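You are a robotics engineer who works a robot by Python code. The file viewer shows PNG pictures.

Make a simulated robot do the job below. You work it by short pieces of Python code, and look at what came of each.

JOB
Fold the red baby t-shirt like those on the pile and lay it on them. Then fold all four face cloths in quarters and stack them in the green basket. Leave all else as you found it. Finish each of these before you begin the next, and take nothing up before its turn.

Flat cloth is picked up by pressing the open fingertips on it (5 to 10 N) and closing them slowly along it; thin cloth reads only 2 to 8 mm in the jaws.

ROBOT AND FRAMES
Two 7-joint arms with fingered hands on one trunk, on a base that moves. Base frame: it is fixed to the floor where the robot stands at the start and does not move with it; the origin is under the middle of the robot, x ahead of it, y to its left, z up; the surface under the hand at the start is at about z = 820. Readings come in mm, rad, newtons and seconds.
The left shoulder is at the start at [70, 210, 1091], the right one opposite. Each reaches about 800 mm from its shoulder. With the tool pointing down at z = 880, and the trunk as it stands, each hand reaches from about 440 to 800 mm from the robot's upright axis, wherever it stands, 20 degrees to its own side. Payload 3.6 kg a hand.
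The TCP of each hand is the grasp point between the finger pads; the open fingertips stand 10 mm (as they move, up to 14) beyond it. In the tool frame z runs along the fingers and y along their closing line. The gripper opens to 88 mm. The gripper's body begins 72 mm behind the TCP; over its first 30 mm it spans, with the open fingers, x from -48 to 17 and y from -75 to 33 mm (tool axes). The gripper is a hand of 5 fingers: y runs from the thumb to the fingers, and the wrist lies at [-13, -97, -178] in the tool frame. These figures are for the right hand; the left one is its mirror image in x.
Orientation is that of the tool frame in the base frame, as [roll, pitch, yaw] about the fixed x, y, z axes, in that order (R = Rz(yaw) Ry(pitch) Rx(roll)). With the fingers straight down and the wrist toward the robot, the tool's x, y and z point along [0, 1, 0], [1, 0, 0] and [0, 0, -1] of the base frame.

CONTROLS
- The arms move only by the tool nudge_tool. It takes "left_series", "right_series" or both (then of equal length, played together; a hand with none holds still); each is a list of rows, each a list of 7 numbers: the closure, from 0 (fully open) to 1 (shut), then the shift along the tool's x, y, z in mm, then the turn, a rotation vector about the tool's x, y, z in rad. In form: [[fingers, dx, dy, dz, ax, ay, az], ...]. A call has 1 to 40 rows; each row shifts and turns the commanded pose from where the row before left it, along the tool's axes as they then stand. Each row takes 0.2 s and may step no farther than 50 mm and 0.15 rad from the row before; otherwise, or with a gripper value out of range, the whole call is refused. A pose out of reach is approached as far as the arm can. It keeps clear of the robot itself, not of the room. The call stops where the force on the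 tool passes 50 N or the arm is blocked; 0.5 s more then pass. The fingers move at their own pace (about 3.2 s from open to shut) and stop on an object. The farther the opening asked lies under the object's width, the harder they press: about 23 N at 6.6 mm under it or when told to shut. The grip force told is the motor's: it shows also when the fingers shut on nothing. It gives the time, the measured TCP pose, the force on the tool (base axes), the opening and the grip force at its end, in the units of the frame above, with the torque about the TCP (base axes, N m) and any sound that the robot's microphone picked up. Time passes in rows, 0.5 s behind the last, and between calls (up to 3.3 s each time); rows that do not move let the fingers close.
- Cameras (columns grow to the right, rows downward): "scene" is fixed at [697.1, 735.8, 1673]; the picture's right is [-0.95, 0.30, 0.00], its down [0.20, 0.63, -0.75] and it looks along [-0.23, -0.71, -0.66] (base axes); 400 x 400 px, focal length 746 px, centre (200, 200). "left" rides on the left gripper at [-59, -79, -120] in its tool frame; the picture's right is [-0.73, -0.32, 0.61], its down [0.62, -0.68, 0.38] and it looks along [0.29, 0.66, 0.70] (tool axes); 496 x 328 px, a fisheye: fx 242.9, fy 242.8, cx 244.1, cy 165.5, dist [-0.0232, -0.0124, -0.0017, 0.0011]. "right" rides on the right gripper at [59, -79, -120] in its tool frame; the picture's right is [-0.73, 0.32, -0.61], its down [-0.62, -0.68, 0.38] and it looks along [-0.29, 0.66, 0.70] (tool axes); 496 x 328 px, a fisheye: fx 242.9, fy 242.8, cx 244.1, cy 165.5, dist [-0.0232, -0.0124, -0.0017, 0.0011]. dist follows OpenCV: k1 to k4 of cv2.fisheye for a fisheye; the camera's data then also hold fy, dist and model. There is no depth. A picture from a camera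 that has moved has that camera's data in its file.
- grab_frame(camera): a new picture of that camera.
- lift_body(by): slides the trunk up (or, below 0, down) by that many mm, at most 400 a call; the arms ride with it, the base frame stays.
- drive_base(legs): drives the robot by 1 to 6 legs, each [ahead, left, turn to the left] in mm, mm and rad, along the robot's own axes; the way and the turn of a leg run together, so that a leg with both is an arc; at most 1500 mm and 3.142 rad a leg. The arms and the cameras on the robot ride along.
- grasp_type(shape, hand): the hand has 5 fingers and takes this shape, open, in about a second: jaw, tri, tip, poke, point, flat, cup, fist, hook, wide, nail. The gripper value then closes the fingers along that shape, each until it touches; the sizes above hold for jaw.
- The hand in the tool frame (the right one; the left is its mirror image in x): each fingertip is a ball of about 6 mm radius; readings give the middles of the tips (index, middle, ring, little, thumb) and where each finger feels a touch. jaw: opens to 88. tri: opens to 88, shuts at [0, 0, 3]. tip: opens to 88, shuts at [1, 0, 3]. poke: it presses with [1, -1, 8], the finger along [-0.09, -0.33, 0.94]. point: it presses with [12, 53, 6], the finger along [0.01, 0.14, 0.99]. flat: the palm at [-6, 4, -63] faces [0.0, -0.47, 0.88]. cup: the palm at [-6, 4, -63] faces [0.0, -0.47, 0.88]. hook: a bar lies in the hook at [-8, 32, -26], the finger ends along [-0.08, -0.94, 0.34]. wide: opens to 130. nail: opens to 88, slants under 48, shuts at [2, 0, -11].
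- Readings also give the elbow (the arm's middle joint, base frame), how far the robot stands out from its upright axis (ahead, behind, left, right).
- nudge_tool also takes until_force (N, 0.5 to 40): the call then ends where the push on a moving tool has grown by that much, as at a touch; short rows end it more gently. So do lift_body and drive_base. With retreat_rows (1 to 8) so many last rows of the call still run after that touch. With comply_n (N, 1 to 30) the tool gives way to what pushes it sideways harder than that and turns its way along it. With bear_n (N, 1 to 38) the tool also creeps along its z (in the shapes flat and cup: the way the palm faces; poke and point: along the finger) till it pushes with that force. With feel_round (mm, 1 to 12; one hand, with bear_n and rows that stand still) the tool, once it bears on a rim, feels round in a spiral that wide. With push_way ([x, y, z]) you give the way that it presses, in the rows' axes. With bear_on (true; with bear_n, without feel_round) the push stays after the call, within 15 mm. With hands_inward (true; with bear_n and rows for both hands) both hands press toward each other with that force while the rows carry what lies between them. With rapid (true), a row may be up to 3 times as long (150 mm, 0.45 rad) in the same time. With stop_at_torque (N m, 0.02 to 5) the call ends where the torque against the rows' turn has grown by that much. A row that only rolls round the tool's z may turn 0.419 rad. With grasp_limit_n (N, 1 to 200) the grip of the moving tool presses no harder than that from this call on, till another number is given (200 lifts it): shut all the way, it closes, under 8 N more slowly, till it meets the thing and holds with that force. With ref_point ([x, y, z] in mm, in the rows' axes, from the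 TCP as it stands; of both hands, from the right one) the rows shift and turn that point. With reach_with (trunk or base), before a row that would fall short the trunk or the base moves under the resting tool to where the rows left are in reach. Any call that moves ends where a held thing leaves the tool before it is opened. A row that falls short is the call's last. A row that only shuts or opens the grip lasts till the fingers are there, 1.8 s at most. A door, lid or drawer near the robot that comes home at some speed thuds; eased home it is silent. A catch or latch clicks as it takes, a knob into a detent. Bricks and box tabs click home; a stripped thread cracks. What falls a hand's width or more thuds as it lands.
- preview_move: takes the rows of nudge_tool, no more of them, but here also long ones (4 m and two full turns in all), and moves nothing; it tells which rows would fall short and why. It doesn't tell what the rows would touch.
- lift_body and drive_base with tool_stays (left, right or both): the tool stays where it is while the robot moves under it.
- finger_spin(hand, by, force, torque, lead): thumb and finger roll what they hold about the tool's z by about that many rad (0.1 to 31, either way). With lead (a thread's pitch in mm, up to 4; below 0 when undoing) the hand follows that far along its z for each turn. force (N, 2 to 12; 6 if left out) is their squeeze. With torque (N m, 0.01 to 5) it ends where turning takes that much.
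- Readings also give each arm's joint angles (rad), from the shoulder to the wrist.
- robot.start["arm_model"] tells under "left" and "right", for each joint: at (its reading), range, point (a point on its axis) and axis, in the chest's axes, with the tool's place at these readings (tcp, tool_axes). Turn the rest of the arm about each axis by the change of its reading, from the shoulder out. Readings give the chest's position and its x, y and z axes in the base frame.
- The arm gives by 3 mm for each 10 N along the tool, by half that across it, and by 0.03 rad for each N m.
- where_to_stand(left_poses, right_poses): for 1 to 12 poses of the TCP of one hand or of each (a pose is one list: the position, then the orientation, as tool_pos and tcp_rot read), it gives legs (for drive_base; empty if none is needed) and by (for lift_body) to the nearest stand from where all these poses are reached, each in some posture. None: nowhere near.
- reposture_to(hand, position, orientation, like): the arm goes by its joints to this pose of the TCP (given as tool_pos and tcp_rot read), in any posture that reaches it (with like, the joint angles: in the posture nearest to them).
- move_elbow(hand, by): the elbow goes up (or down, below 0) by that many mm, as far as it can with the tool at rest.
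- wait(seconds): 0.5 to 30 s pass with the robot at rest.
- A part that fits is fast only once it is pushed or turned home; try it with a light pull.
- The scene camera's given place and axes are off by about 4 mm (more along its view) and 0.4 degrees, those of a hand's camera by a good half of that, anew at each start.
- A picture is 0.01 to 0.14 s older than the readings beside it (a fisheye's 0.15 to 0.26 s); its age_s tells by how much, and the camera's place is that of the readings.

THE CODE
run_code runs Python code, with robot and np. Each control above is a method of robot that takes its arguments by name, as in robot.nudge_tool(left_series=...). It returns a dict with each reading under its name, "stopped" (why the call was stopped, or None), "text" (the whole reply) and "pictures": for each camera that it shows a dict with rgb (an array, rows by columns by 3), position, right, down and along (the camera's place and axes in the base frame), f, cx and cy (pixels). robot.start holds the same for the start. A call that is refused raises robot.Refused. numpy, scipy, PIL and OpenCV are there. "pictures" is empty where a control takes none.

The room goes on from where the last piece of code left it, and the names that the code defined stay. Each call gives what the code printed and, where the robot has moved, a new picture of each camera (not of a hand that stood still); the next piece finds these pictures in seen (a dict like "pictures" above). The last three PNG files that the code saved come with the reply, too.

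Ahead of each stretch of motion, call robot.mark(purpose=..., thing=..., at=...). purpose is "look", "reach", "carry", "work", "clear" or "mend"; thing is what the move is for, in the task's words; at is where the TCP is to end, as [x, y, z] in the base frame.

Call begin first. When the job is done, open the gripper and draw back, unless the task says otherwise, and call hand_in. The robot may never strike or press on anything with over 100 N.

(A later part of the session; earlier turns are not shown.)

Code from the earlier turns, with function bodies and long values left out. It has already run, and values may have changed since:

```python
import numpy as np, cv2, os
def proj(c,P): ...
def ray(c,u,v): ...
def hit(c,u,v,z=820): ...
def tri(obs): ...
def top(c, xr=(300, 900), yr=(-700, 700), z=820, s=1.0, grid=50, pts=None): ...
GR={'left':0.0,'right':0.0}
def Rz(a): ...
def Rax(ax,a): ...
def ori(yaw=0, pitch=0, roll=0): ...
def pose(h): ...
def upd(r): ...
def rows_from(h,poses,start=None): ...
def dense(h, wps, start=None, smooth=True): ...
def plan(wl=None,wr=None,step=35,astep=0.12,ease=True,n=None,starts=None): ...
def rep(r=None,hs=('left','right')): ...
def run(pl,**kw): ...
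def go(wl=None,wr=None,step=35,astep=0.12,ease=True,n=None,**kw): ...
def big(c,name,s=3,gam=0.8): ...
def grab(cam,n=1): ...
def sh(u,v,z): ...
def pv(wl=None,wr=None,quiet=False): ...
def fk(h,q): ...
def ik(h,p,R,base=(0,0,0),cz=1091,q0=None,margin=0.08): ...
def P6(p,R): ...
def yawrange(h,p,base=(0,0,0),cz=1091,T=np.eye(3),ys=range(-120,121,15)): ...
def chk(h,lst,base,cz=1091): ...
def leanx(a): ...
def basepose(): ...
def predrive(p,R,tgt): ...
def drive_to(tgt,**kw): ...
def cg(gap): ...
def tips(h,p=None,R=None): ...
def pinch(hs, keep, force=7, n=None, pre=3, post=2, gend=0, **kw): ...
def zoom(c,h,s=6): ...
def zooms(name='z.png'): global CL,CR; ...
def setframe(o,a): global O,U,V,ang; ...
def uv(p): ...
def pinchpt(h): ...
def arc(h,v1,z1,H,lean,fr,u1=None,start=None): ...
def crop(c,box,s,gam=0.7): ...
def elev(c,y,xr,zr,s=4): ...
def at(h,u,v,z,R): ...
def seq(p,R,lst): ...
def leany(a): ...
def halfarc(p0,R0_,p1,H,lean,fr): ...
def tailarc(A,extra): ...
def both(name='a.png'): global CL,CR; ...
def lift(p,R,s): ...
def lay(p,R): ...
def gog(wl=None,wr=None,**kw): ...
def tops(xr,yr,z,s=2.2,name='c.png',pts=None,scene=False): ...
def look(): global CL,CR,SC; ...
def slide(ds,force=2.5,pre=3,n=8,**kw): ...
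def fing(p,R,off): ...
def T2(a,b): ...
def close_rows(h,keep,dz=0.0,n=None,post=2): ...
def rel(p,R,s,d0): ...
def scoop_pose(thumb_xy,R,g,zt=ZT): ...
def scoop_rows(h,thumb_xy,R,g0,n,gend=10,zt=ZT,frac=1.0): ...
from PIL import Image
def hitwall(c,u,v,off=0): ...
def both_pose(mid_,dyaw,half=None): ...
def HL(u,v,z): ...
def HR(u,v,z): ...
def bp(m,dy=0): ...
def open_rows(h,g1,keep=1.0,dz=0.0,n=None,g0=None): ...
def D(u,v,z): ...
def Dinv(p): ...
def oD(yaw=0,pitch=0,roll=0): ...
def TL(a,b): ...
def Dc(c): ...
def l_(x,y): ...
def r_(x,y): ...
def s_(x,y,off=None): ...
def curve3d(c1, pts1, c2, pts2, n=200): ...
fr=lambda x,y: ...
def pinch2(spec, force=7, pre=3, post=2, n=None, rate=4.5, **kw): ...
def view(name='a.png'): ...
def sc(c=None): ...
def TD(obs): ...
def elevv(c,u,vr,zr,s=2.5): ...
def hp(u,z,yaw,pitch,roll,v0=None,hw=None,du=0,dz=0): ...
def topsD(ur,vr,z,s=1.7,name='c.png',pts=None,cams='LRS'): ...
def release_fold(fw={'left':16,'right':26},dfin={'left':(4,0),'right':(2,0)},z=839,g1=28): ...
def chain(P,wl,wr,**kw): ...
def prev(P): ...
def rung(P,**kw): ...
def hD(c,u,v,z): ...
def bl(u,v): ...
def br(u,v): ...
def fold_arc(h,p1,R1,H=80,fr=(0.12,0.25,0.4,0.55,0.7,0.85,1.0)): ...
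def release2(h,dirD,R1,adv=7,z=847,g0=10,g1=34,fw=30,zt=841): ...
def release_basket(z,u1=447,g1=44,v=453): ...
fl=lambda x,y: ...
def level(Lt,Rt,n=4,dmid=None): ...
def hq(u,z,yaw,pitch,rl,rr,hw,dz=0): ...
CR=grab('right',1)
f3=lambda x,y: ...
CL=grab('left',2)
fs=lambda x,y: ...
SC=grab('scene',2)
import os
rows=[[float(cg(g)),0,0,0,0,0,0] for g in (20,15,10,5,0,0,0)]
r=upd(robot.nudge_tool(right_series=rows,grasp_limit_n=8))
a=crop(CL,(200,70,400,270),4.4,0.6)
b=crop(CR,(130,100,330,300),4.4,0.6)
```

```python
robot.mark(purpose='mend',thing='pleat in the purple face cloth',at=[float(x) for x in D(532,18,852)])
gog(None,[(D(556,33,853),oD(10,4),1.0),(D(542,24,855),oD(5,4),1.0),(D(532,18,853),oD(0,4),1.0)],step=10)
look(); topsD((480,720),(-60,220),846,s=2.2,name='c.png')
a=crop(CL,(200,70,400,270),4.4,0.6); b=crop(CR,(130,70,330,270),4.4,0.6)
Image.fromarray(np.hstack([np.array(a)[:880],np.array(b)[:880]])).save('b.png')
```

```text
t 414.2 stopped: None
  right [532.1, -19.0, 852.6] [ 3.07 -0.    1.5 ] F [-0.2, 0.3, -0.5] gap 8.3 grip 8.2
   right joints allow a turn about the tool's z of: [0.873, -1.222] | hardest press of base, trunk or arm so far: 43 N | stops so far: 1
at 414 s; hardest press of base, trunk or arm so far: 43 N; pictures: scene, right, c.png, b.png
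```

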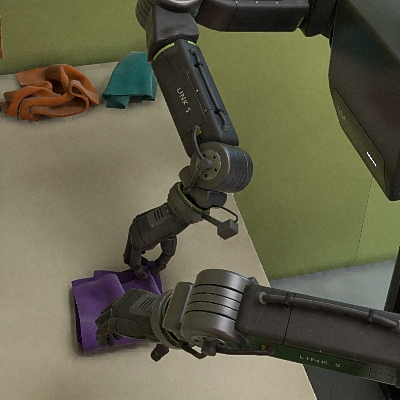

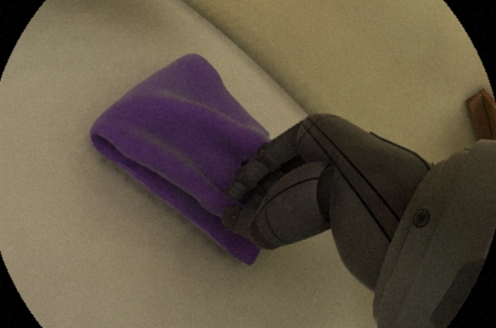

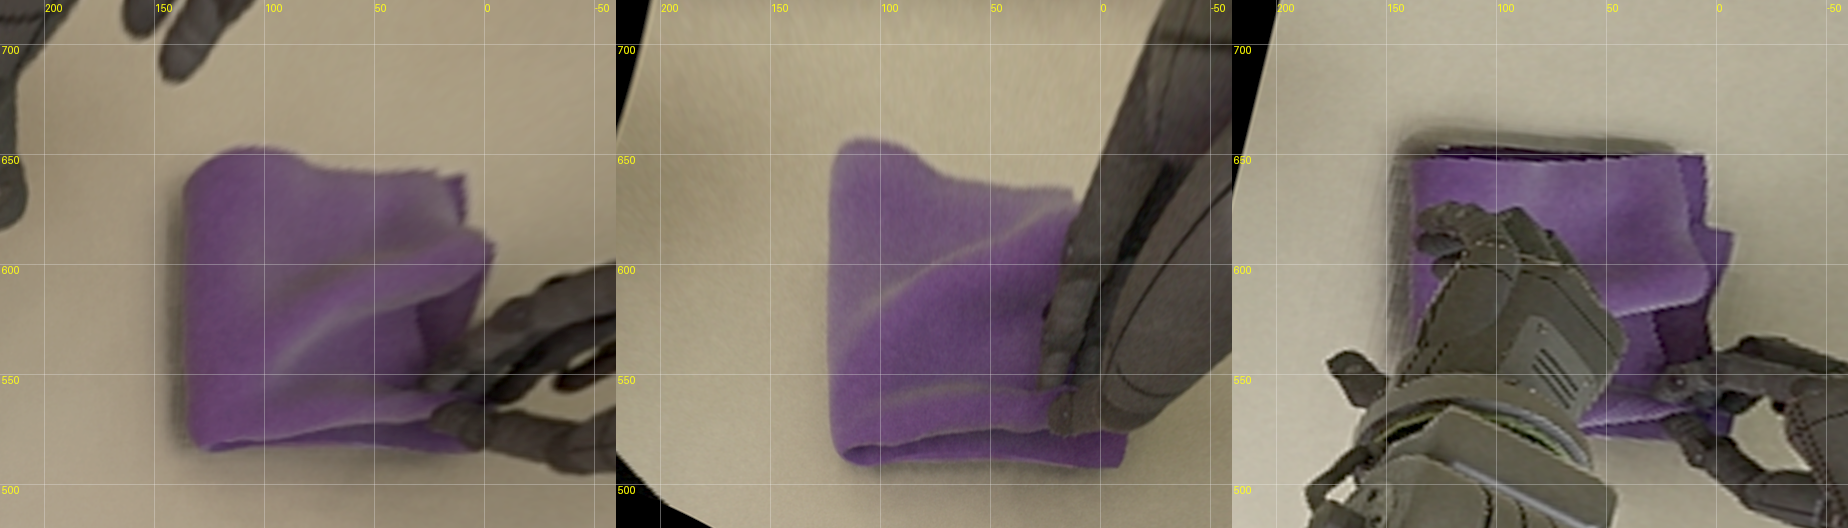

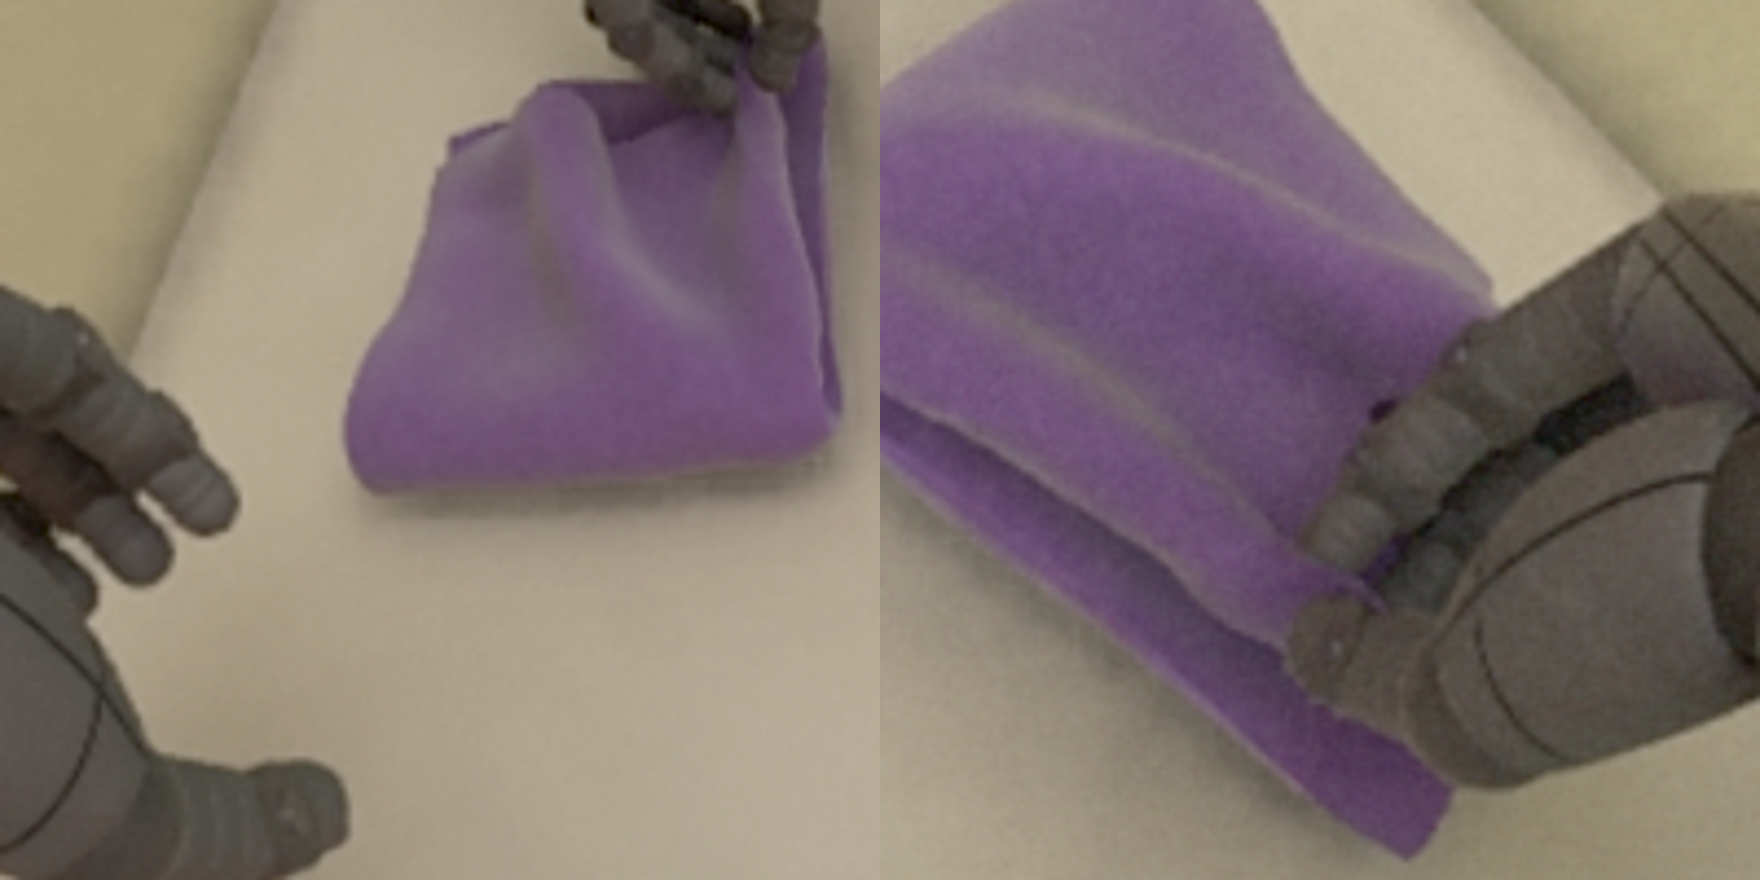

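```python
robot.mark(purpose='mend',thing='corners of the purple face cloth',at=[float(x) for x in D(552,21,849)])
gog(None,[(D(542,19,851),oD(3,4),1.0),(D(552,21,849),oD(8,4),1.0)],step=10)
look(); topsD((480,720),(-60,220),842,s=2.2,name='c.png')
a=crop(CL,(200,70,400,270),4.4,0.6); b=crop(CR,(130,70,330,270),4.4,0.6)
Image.fromarray(np.hstack([np.array(a)[:880],np.array(b)[:880]])).save('b.png')
```

```text
t 415.5 stopped: None
  right [552.1, -17.7, 849.4] [3.08 0.01 1.64] F [-1.2, 0.1, 1.2] gap 8.3 grip 7.9
   right joints allow a turn about the tool's z of: [1.047, -0.873] | hardest press of base, trunk or arm so far: 43 N | stops so far: 1
at 416 s; hardest press of base, trunk or arm so far: 43 N; pictures: scene, right, c.png, b.png
```

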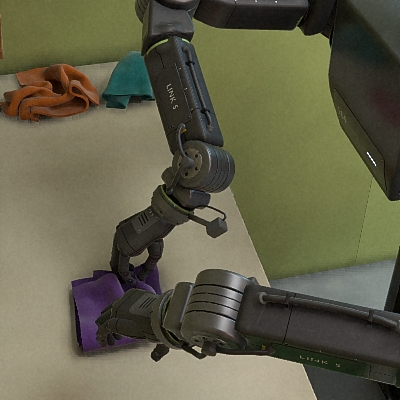

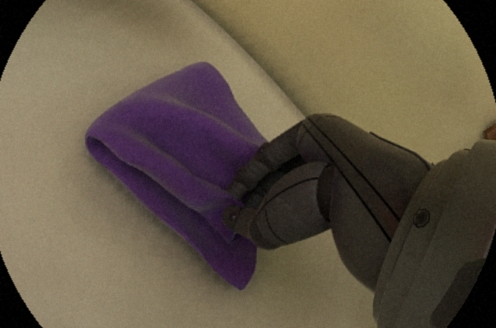

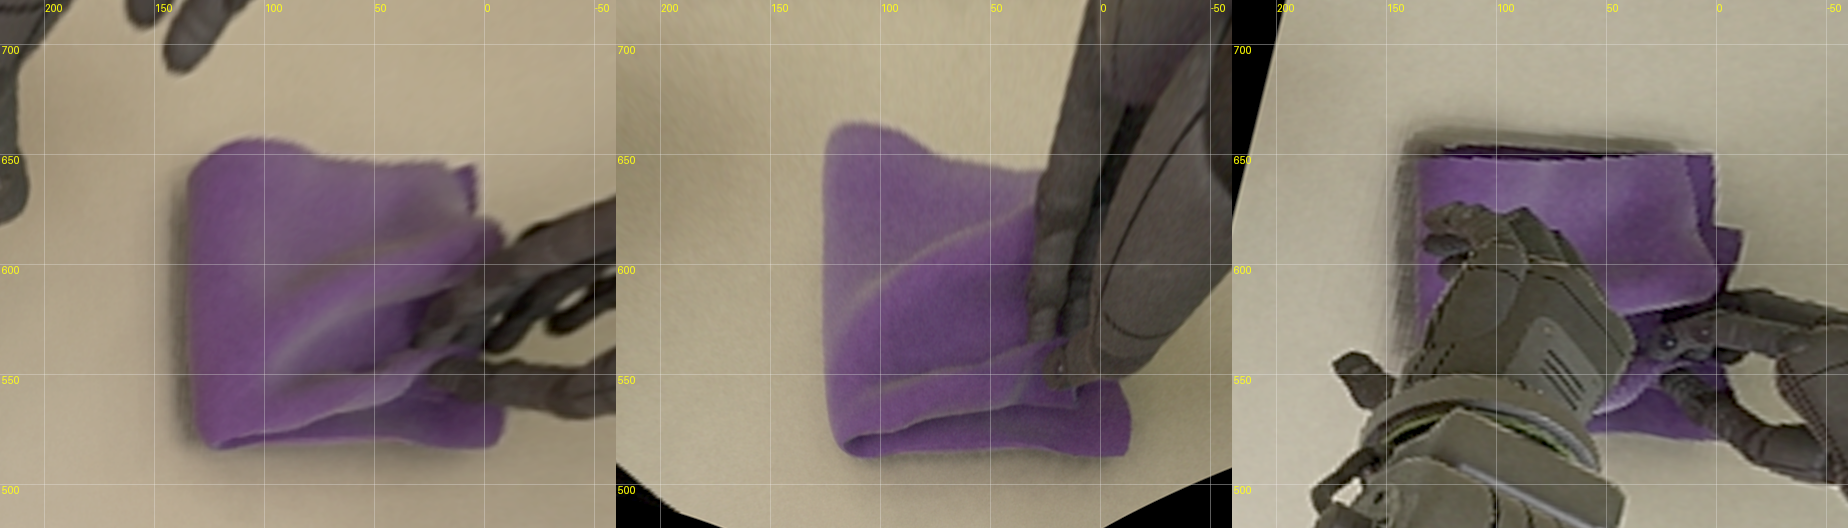

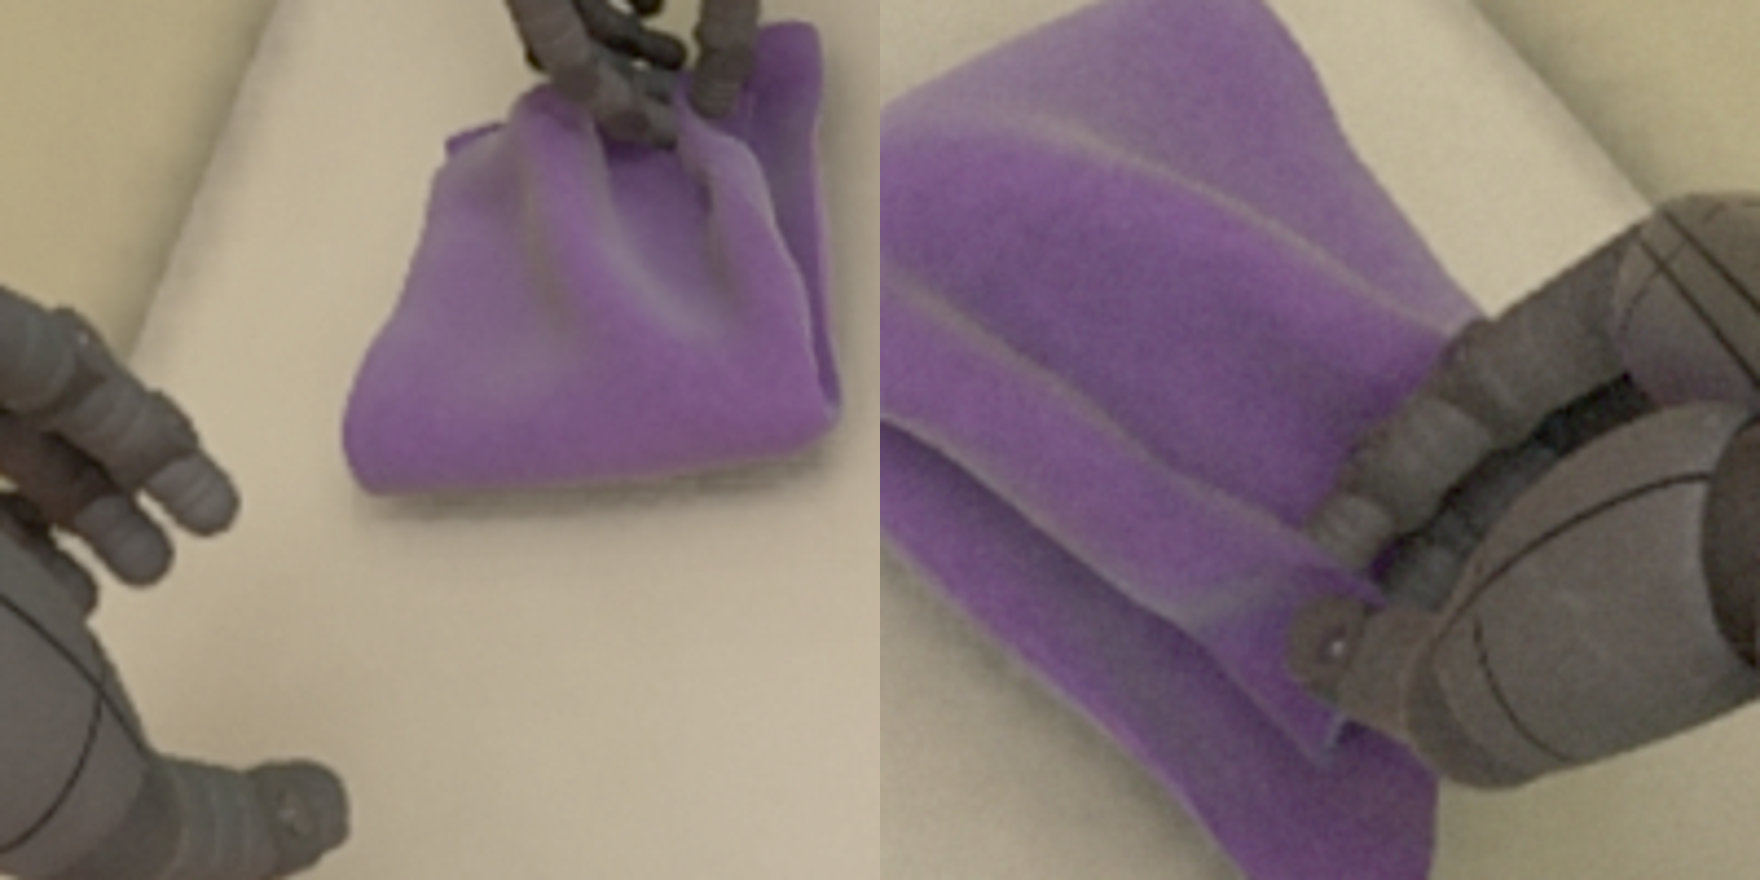

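```python
robot.mark(purpose='clear',thing='purple face cloth',at=[float(x) for x in D(535,-30,905)])
Rr=oD(6,4)
gog(None,[(D(541,20,850),Rr,1.0),(D(537,19,851),Rr,cg(20)),(D(536,17,853),Rr,cg(26)),(D(535,10,868),Rr,cg(26))],n=7,ease=False)
RL=oD(-90,14); pg=scoop_pose(D(588,146,0)[:2],RL,44,zt=827.5); print(Dinv(pg))
robot.mark(purpose='reach',thing='spine of the purple face cloth',at=[float(x) for x in pg])
gog([(D(584,165,905),oD(-72,12),cg(44)),(pg+D(0,8,34),RL,cg(44))],[(D(535,-25,895),oD(15,6),cg(28)),(D(535,-70,915),oD(30,8),cg(32))])
look(); topsD((480,720),(-60,220),842,s=2.2,name='c.png')
a=crop(CL,(150,70,400,320),3.52,0.6); b=crop(CR,(110,50,310,250),4.4,0.6)
Image.fromarray(np.hstack([np.array(a)[:880],np.array(b)[:880]])).save('b.png')
```

```text
t 417.6 stopped: None
  right [534.6, -27.7, 867.5] [ 3.07 -0.    1.61] F [-0.7, -0.1, -0.4] gap 25.7 grip 0.0
   right joints allow a turn about the tool's z of: [1.047, -1.047] | hardest press of base, trunk or arm so far: 43 N | stops so far: 1
[588.         119.31556346 836.21440453]
t 420.0 stopped: None
  left [595.6, 85.3, 870.2] [ 2.9   0.   -0.07] F [0.1, -0.4, 1.1] gap 42.3 grip 0.1
  right [528.5, -107.4, 914.8] [ 3.   -0.    2.02] F [-0.5, -0.3, -0.5] gap 29.9 grip 0.0
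   left joints allow a turn about the tool's z of: [0.524, -0.873] | right joints allow a turn about the tool's z of: [2.618, -0.524] | hardest press of base, trunk or arm so far: 43 N | stops so far: 1
at 420 s; hardest press of base, trunk or arm so far: 43 N; pictures: scene, right, left, c.png, b.png
```

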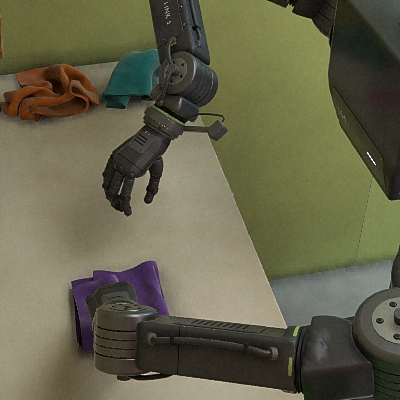

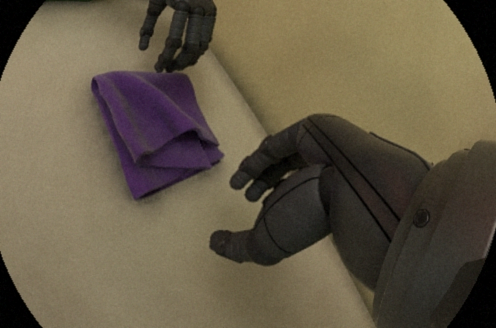

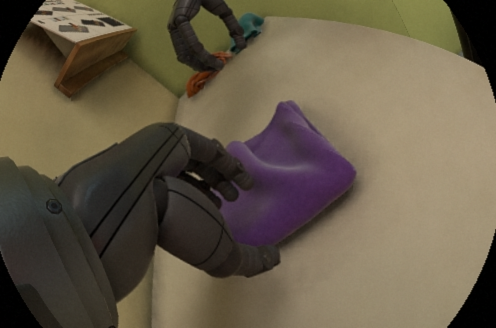

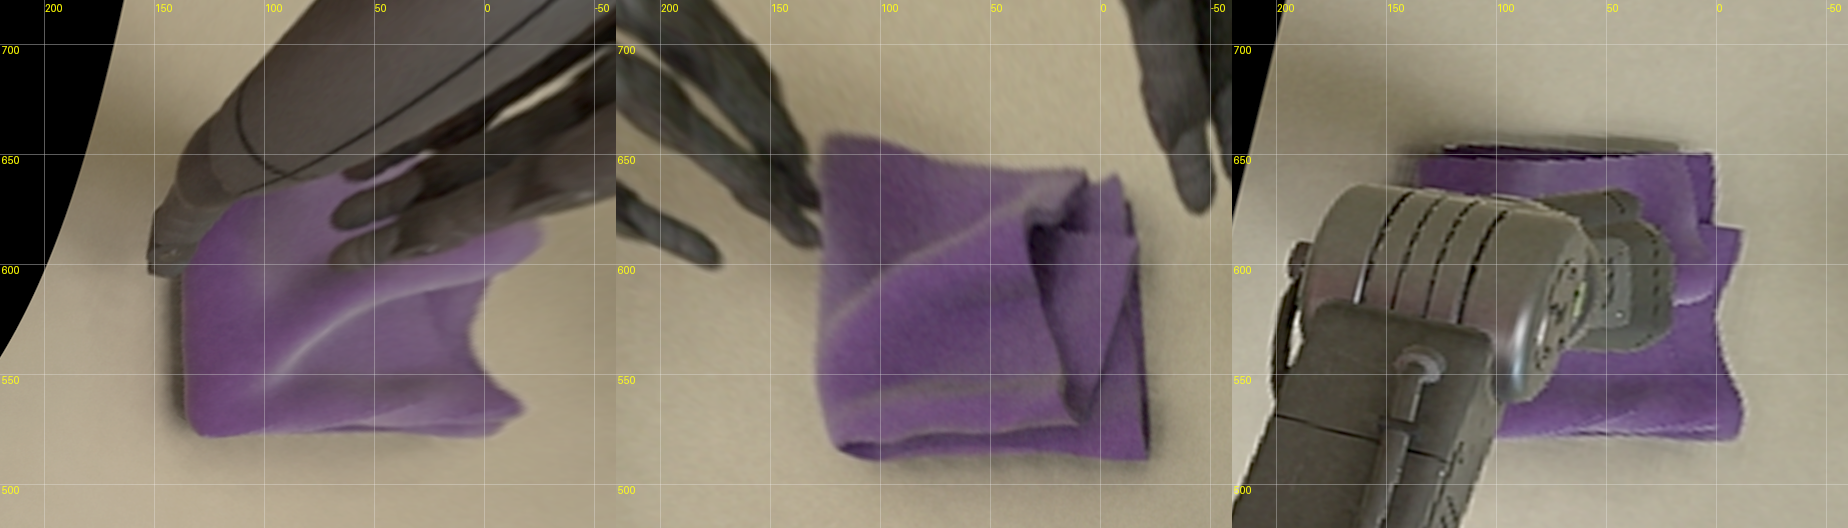

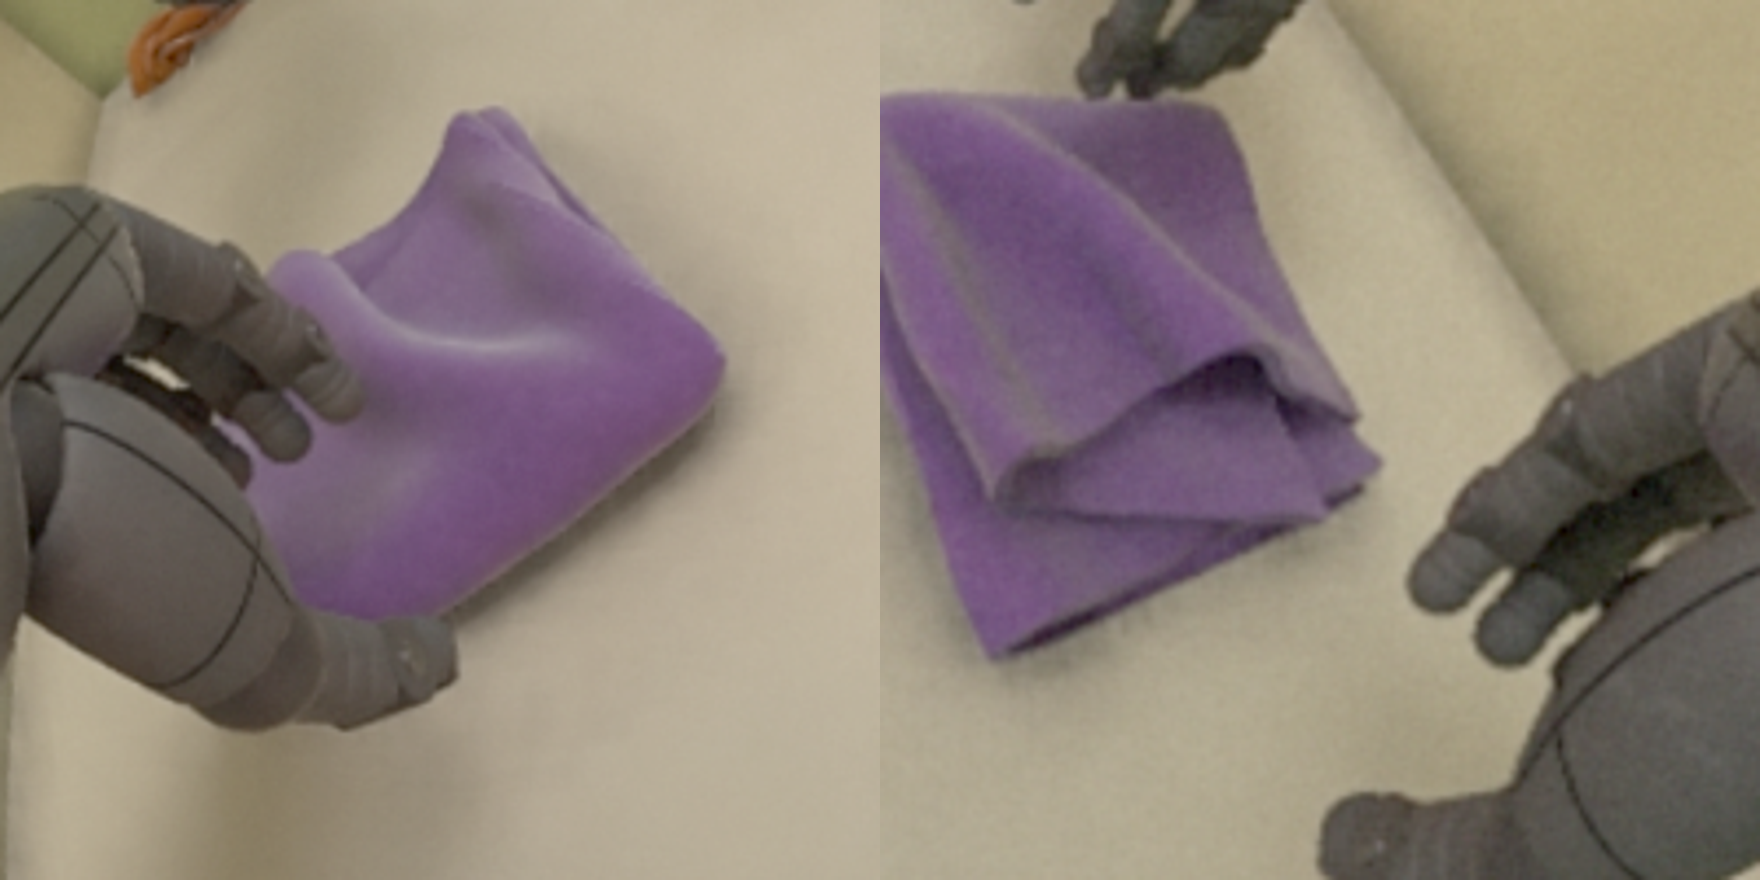

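```python
RL=oD(-90,14); pg=scoop_pose(D(586,143,0)[:2],RL,44,zt=828.5)
gog([(pg+D(0,3,14),RL,cg(44)),(pg,RL,cg(44))],None,step=16)
r=pinch2({'left':dict(keep=0.0)},force=6,grasp_limit_n=12)
look()
a=crop(CL,(150,70,400,320),3.52,0.6); b=crop(CR,(60,20,260,220),4.4,0.6)
Image.fromarray(np.hstack([np.array(a)[:880],np.array(b)[:880]])).save('b.png')
```

```text
t 421.6 stopped: None
  left [592.6, 75.2, 837.8] [ 2.9  -0.   -0.07] F [0.7, -0.1, 2.4] gap 42.8 grip 0.1
   left joints allow a turn about the tool's z of: [0.524, -0.698] | hardest press of base, trunk or arm so far: 43 N | stops so far: 1
t 425.6 stopped: None
  left [592.3, 72.6, 836.7] [ 2.89 -0.   -0.07] F [0.2, -2.0, 6.5] gap 19.2 grip 11.9
   left_mean force: [0.71, -1.23, 5.74] | right_mean force: [-0.57, -0.15, -0.4] | left joints allow a turn about the tool's z of: [0.524, -0.698] | hardest press of base, trunk or arm so far: 43 N | stops so far: 1
left [[-4.4, 15.4, 1.8], [9.9, 15.4, 1.6], [23.1, 12.8, 1.5], [37.1, 12.7, -10.0], [-0.2, -6.9, -0.3]]
at 426 s; hardest press of base, trunk or arm so far: 43 N; pictures: scene, left, b.png
```

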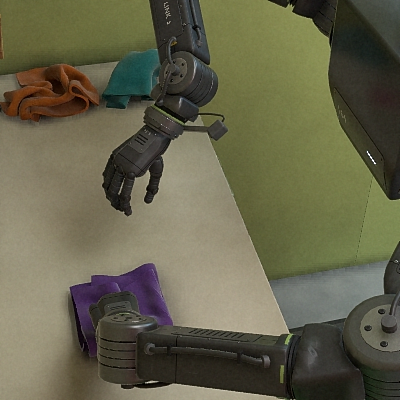

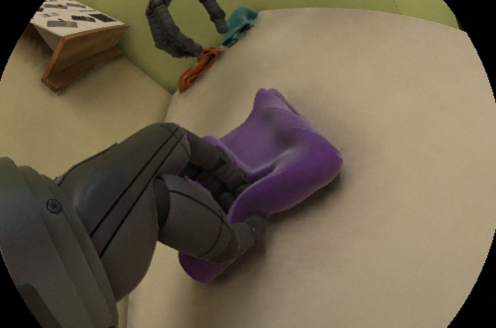

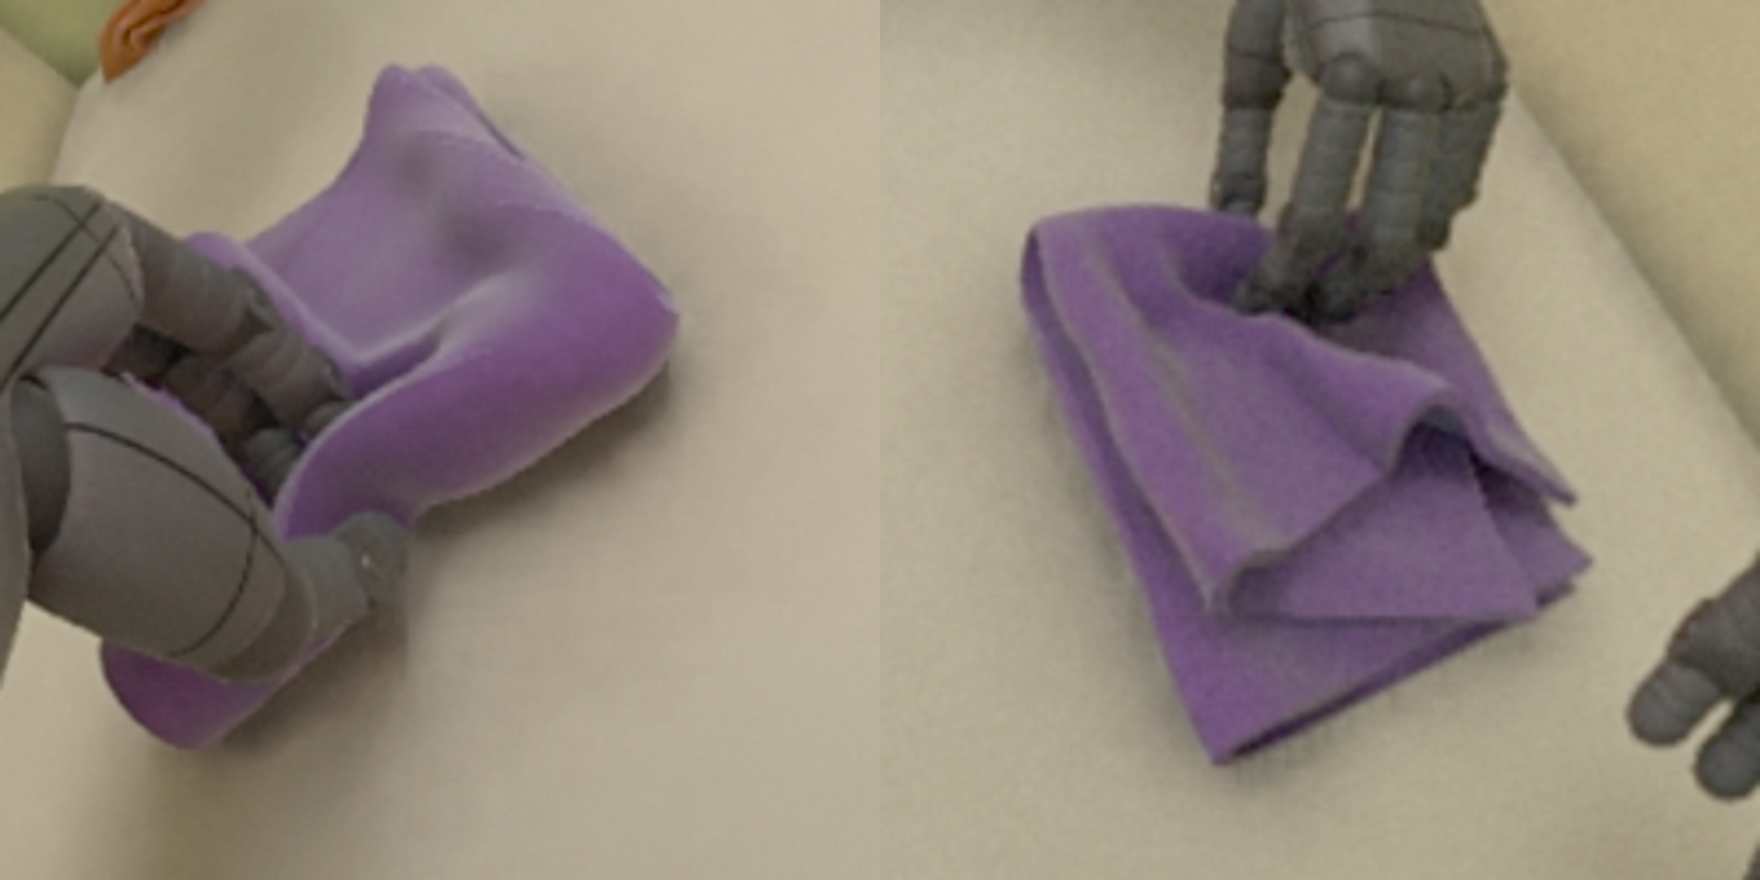

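```python
robot.mark(purpose='carry',thing='purple face cloth to the green basket',at=[float(x) for x in D(457,453,872)])
gog([(D(586,118,860),oD(-90,16),1.0),(D(584,122,905),oD(-88,18),1.0),(D(580,145,955),oD(-82,18),1.0),(D(574,190,1000),oD(-70,18),1.0)],None,step=22)
look()
a=crop(CL,(150,70,400,320),3.52,0.6); b=crop(CR,(20,0,220,200),4.4,0.6)
Image.fromarray(np.hstack([np.array(a)[:880],np.array(b)[:880]])).save('b.png')
```

```text
t 428.4 stopped: None
  left [585.8, 149.9, 998.3] [2.84 0.   0.28] F [1.0, -0.8, 0.7] gap 12.2 grip 12.3
   left joints allow a turn about the tool's z of: [0.524, -2.967] | hardest press of base, trunk or arm so far: 43 N | stops so far: 1
at 429 s; hardest press of base, trunk or arm so far: 43 N; pictures: scene, left, b.png
```

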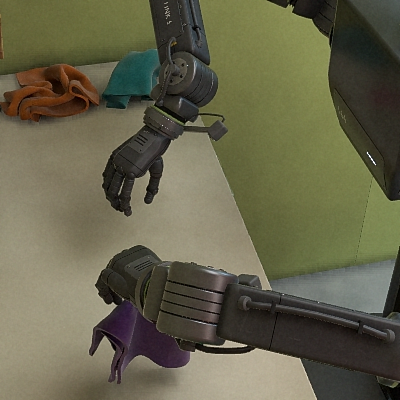

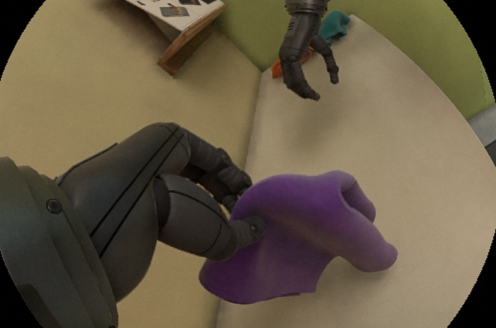

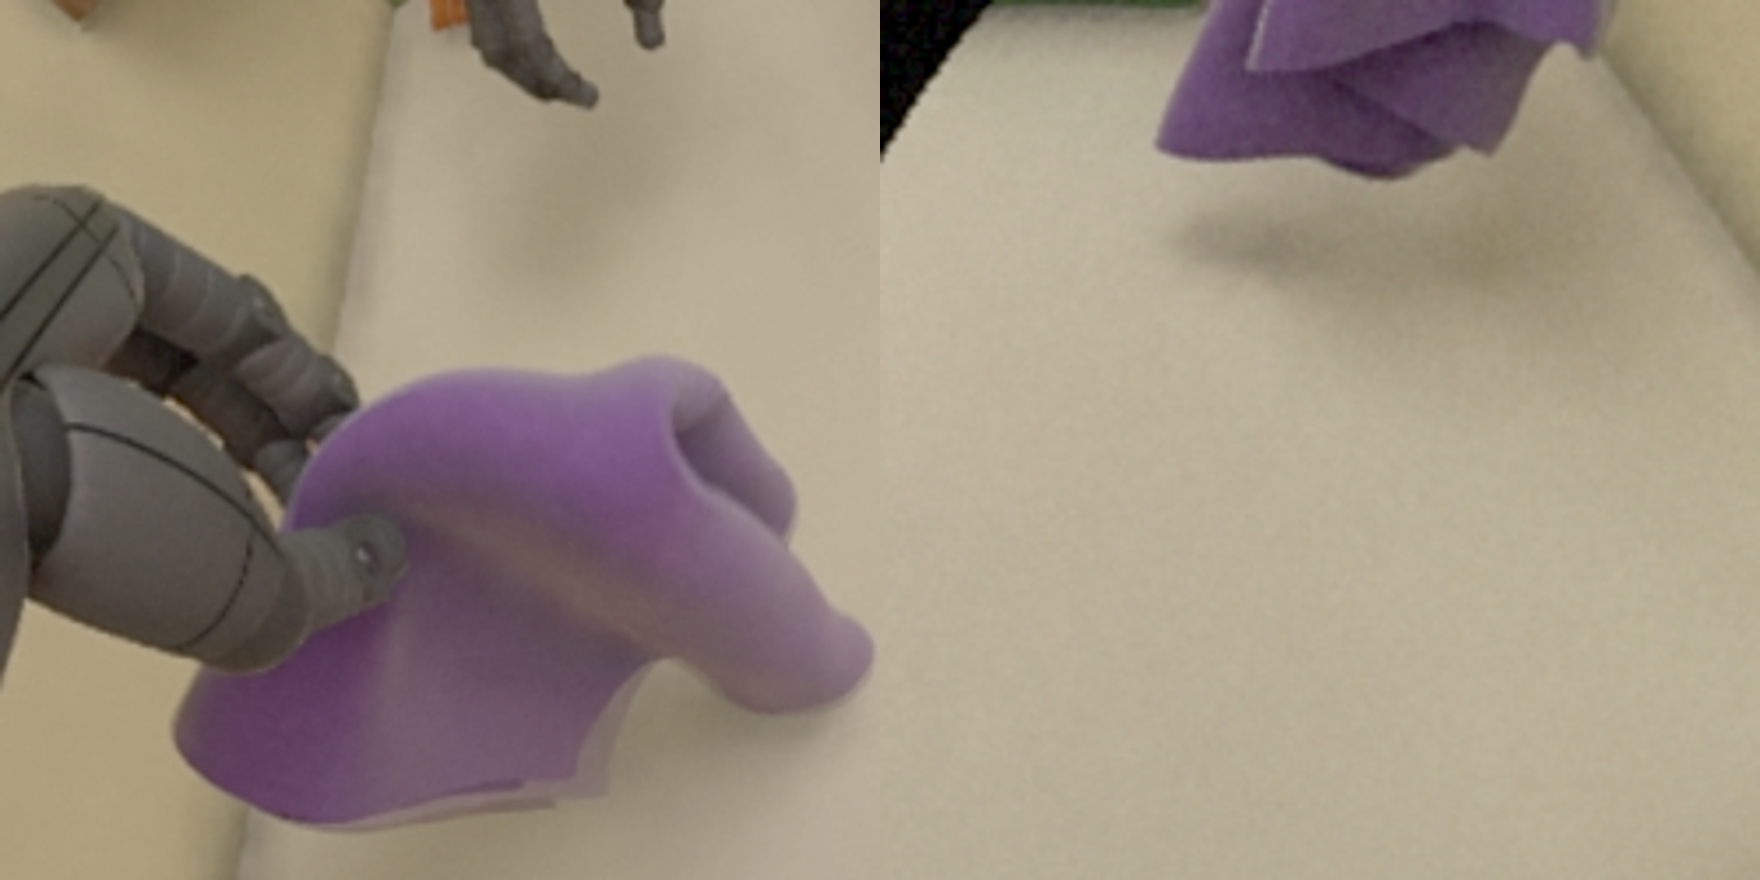

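```python
s0=crop(SC,(60,270,220,400),6,0.6)
gog([(D(562,250,1035),oD(-52,19),1.0),(D(535,330,1058),oD(-30,20),1.0),(D(515,420,1058),oD(-8,20),1.0),(D(512,453,1040),oD(0,20),1.0)],None,step=30)
look()
big(CL,'a.png',2.4,0.7)
s0.save('b.png')
big(SC,'c.png',2.2,0.7)
```

```text
t 433.3 stopped: None
  left [541.8, 416.6, 1039.3] [2.79 0.   1.5 ] F [-0.6, -0.1, 1.0] gap 11.7 grip 12.2
   left joints allow a turn about the tool's z of: [1.047, -0.873] | hardest press of base, trunk or arm so far: 43 N | stops so far: 1
at 434 s; hardest press of base, trunk or arm so far: 43 N; pictures: scene, left, a.png, b.png, c.png
```

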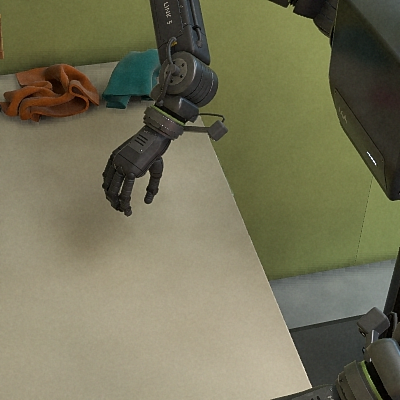

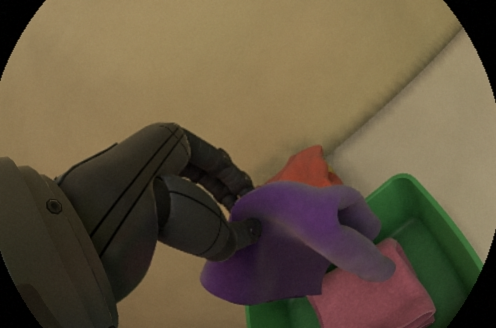

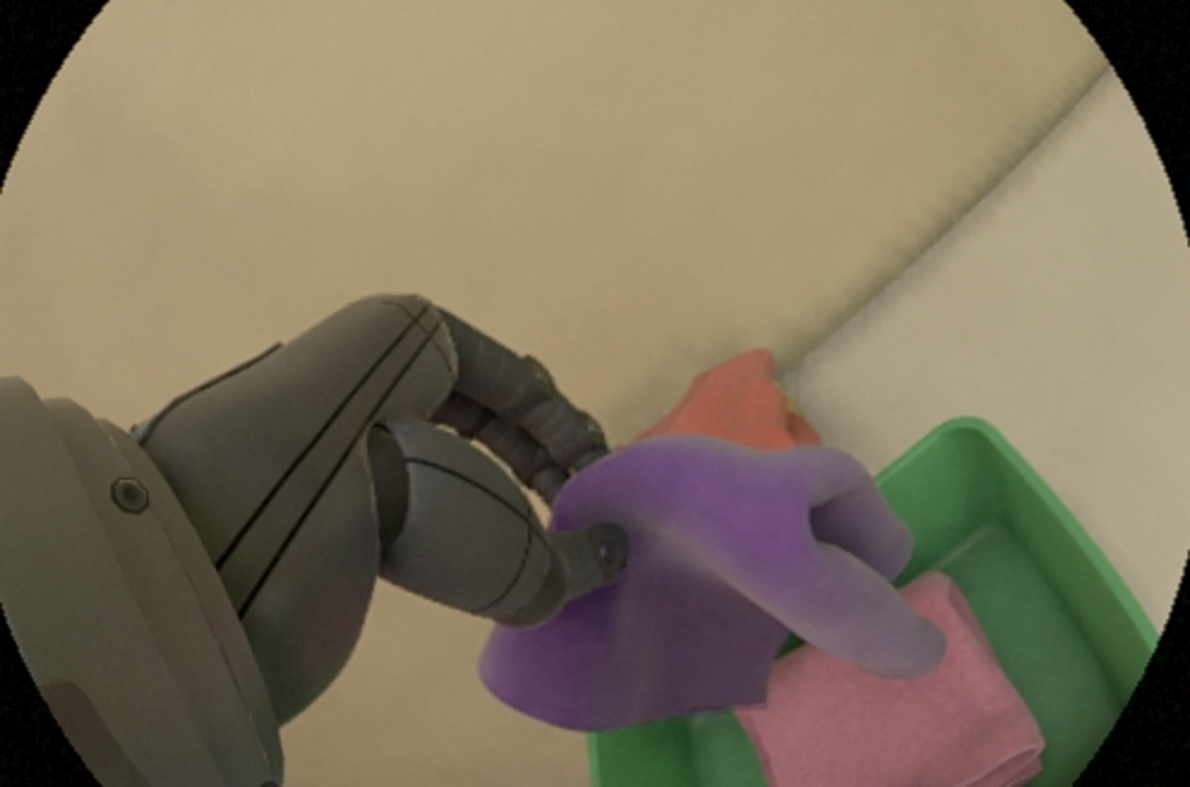

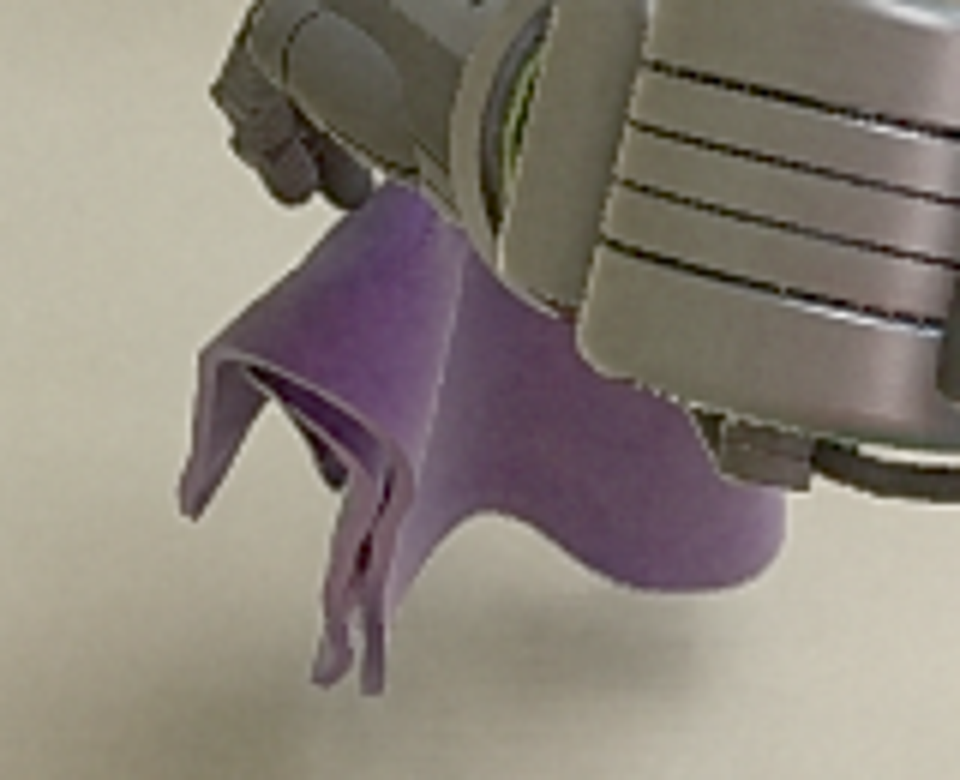

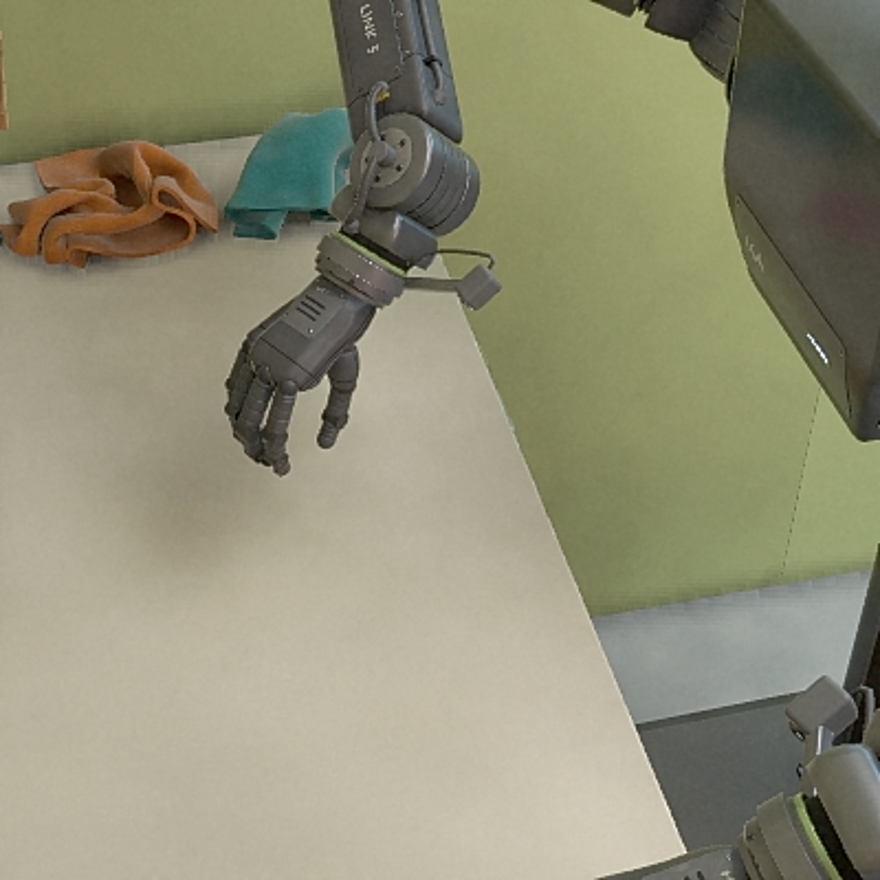

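```python
p1,R1=pose('left')
p0=np.array([585.8,149.9,998.3]); R0e=oD(-70,18)
def recam(c,pA,RA,pB,RB):
    M=RB@RA.T; d=dict(c); d['position']=pB+M@(np.array(c['position'])-pA)
    for k in ('right','down','along'): d[k]=M@np.array(c[k])
    return d
CL0=recam(CL,p1,R1,p0,R0e)
def rel(obs):
    p,e=tri(obs); q=oD(0,18)@R0e.T@(p-p0); return Dinv(q).round(0),e
print('loop12',rel([(CL0,395,258),(sc(),189,362)]), rel([(CL0,395,258),(CR,83.6,33)]))
print('corner12',rel([(CL0,314,292),(sc(),122,385)]))
print('corner4',rel([(CR,181,12),(sc(),92,355)]))
print('corner3',rel([(CR,158.6,34.5),(sc(),116,351)]))
print('loop34',rel([(CR,104.5,16),(CL0,375,215)]))
print('spine far',rel([(CL0,200,278),(sc(),95,329)]))
```

```text
loop12 (array([ -21.,  -56., -147.]), [2.0, 2.0]) (array([ -20.,  -56., -145.]), [1.4, 1.4])
corner12 (array([  -5.,   37., -143.]), [2.3, 2.3])
corner4 (array([ 22.,  60., -94.]), [0.7, 0.7])
corner3 (array([  33.,   24., -124.]), [1.8, 1.8])
loop34 (array([  10.,  -62., -102.]), [0.7, 0.7])
spine far (array([-13.,  63.,  -8.]), [2.6, 2.6])
at 434 s; hardest press of base, trunk or arm so far: 43 N; pictures: none, as the robot has not moved
```

```python
wl=[(D(522,458,1012),oD(0,24),1.0),(D(536,459,997),oD(0,28),1.0),(D(560,459,990),oD(0,30),1.0),(D(562,459,978),oD(0,30),1.0),(D(545,459,972),oD(0,28),1.0),(D(518,459,960),oD(0,26),1.0),(D(492,459,940),oD(0,22),1.0)]
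gog(wl,None,step=14)
look(); big(CL,'a.png',2.4,0.7)
```

```text
t 436.9 stopped: None
  left [522.4, 422.9, 940.3] [2.76 0.   1.5 ] F [0.0, 0.4, 1.3] gap 11.9 grip 12.4
   left joints allow a turn about the tool's z of: [0.0, 0.0] | hardest press of base, trunk or arm so far: 43 N | stops so far: 1
at 438 s; hardest press of base, trunk or arm so far: 43 N; pictures: scene, left, a.png
```

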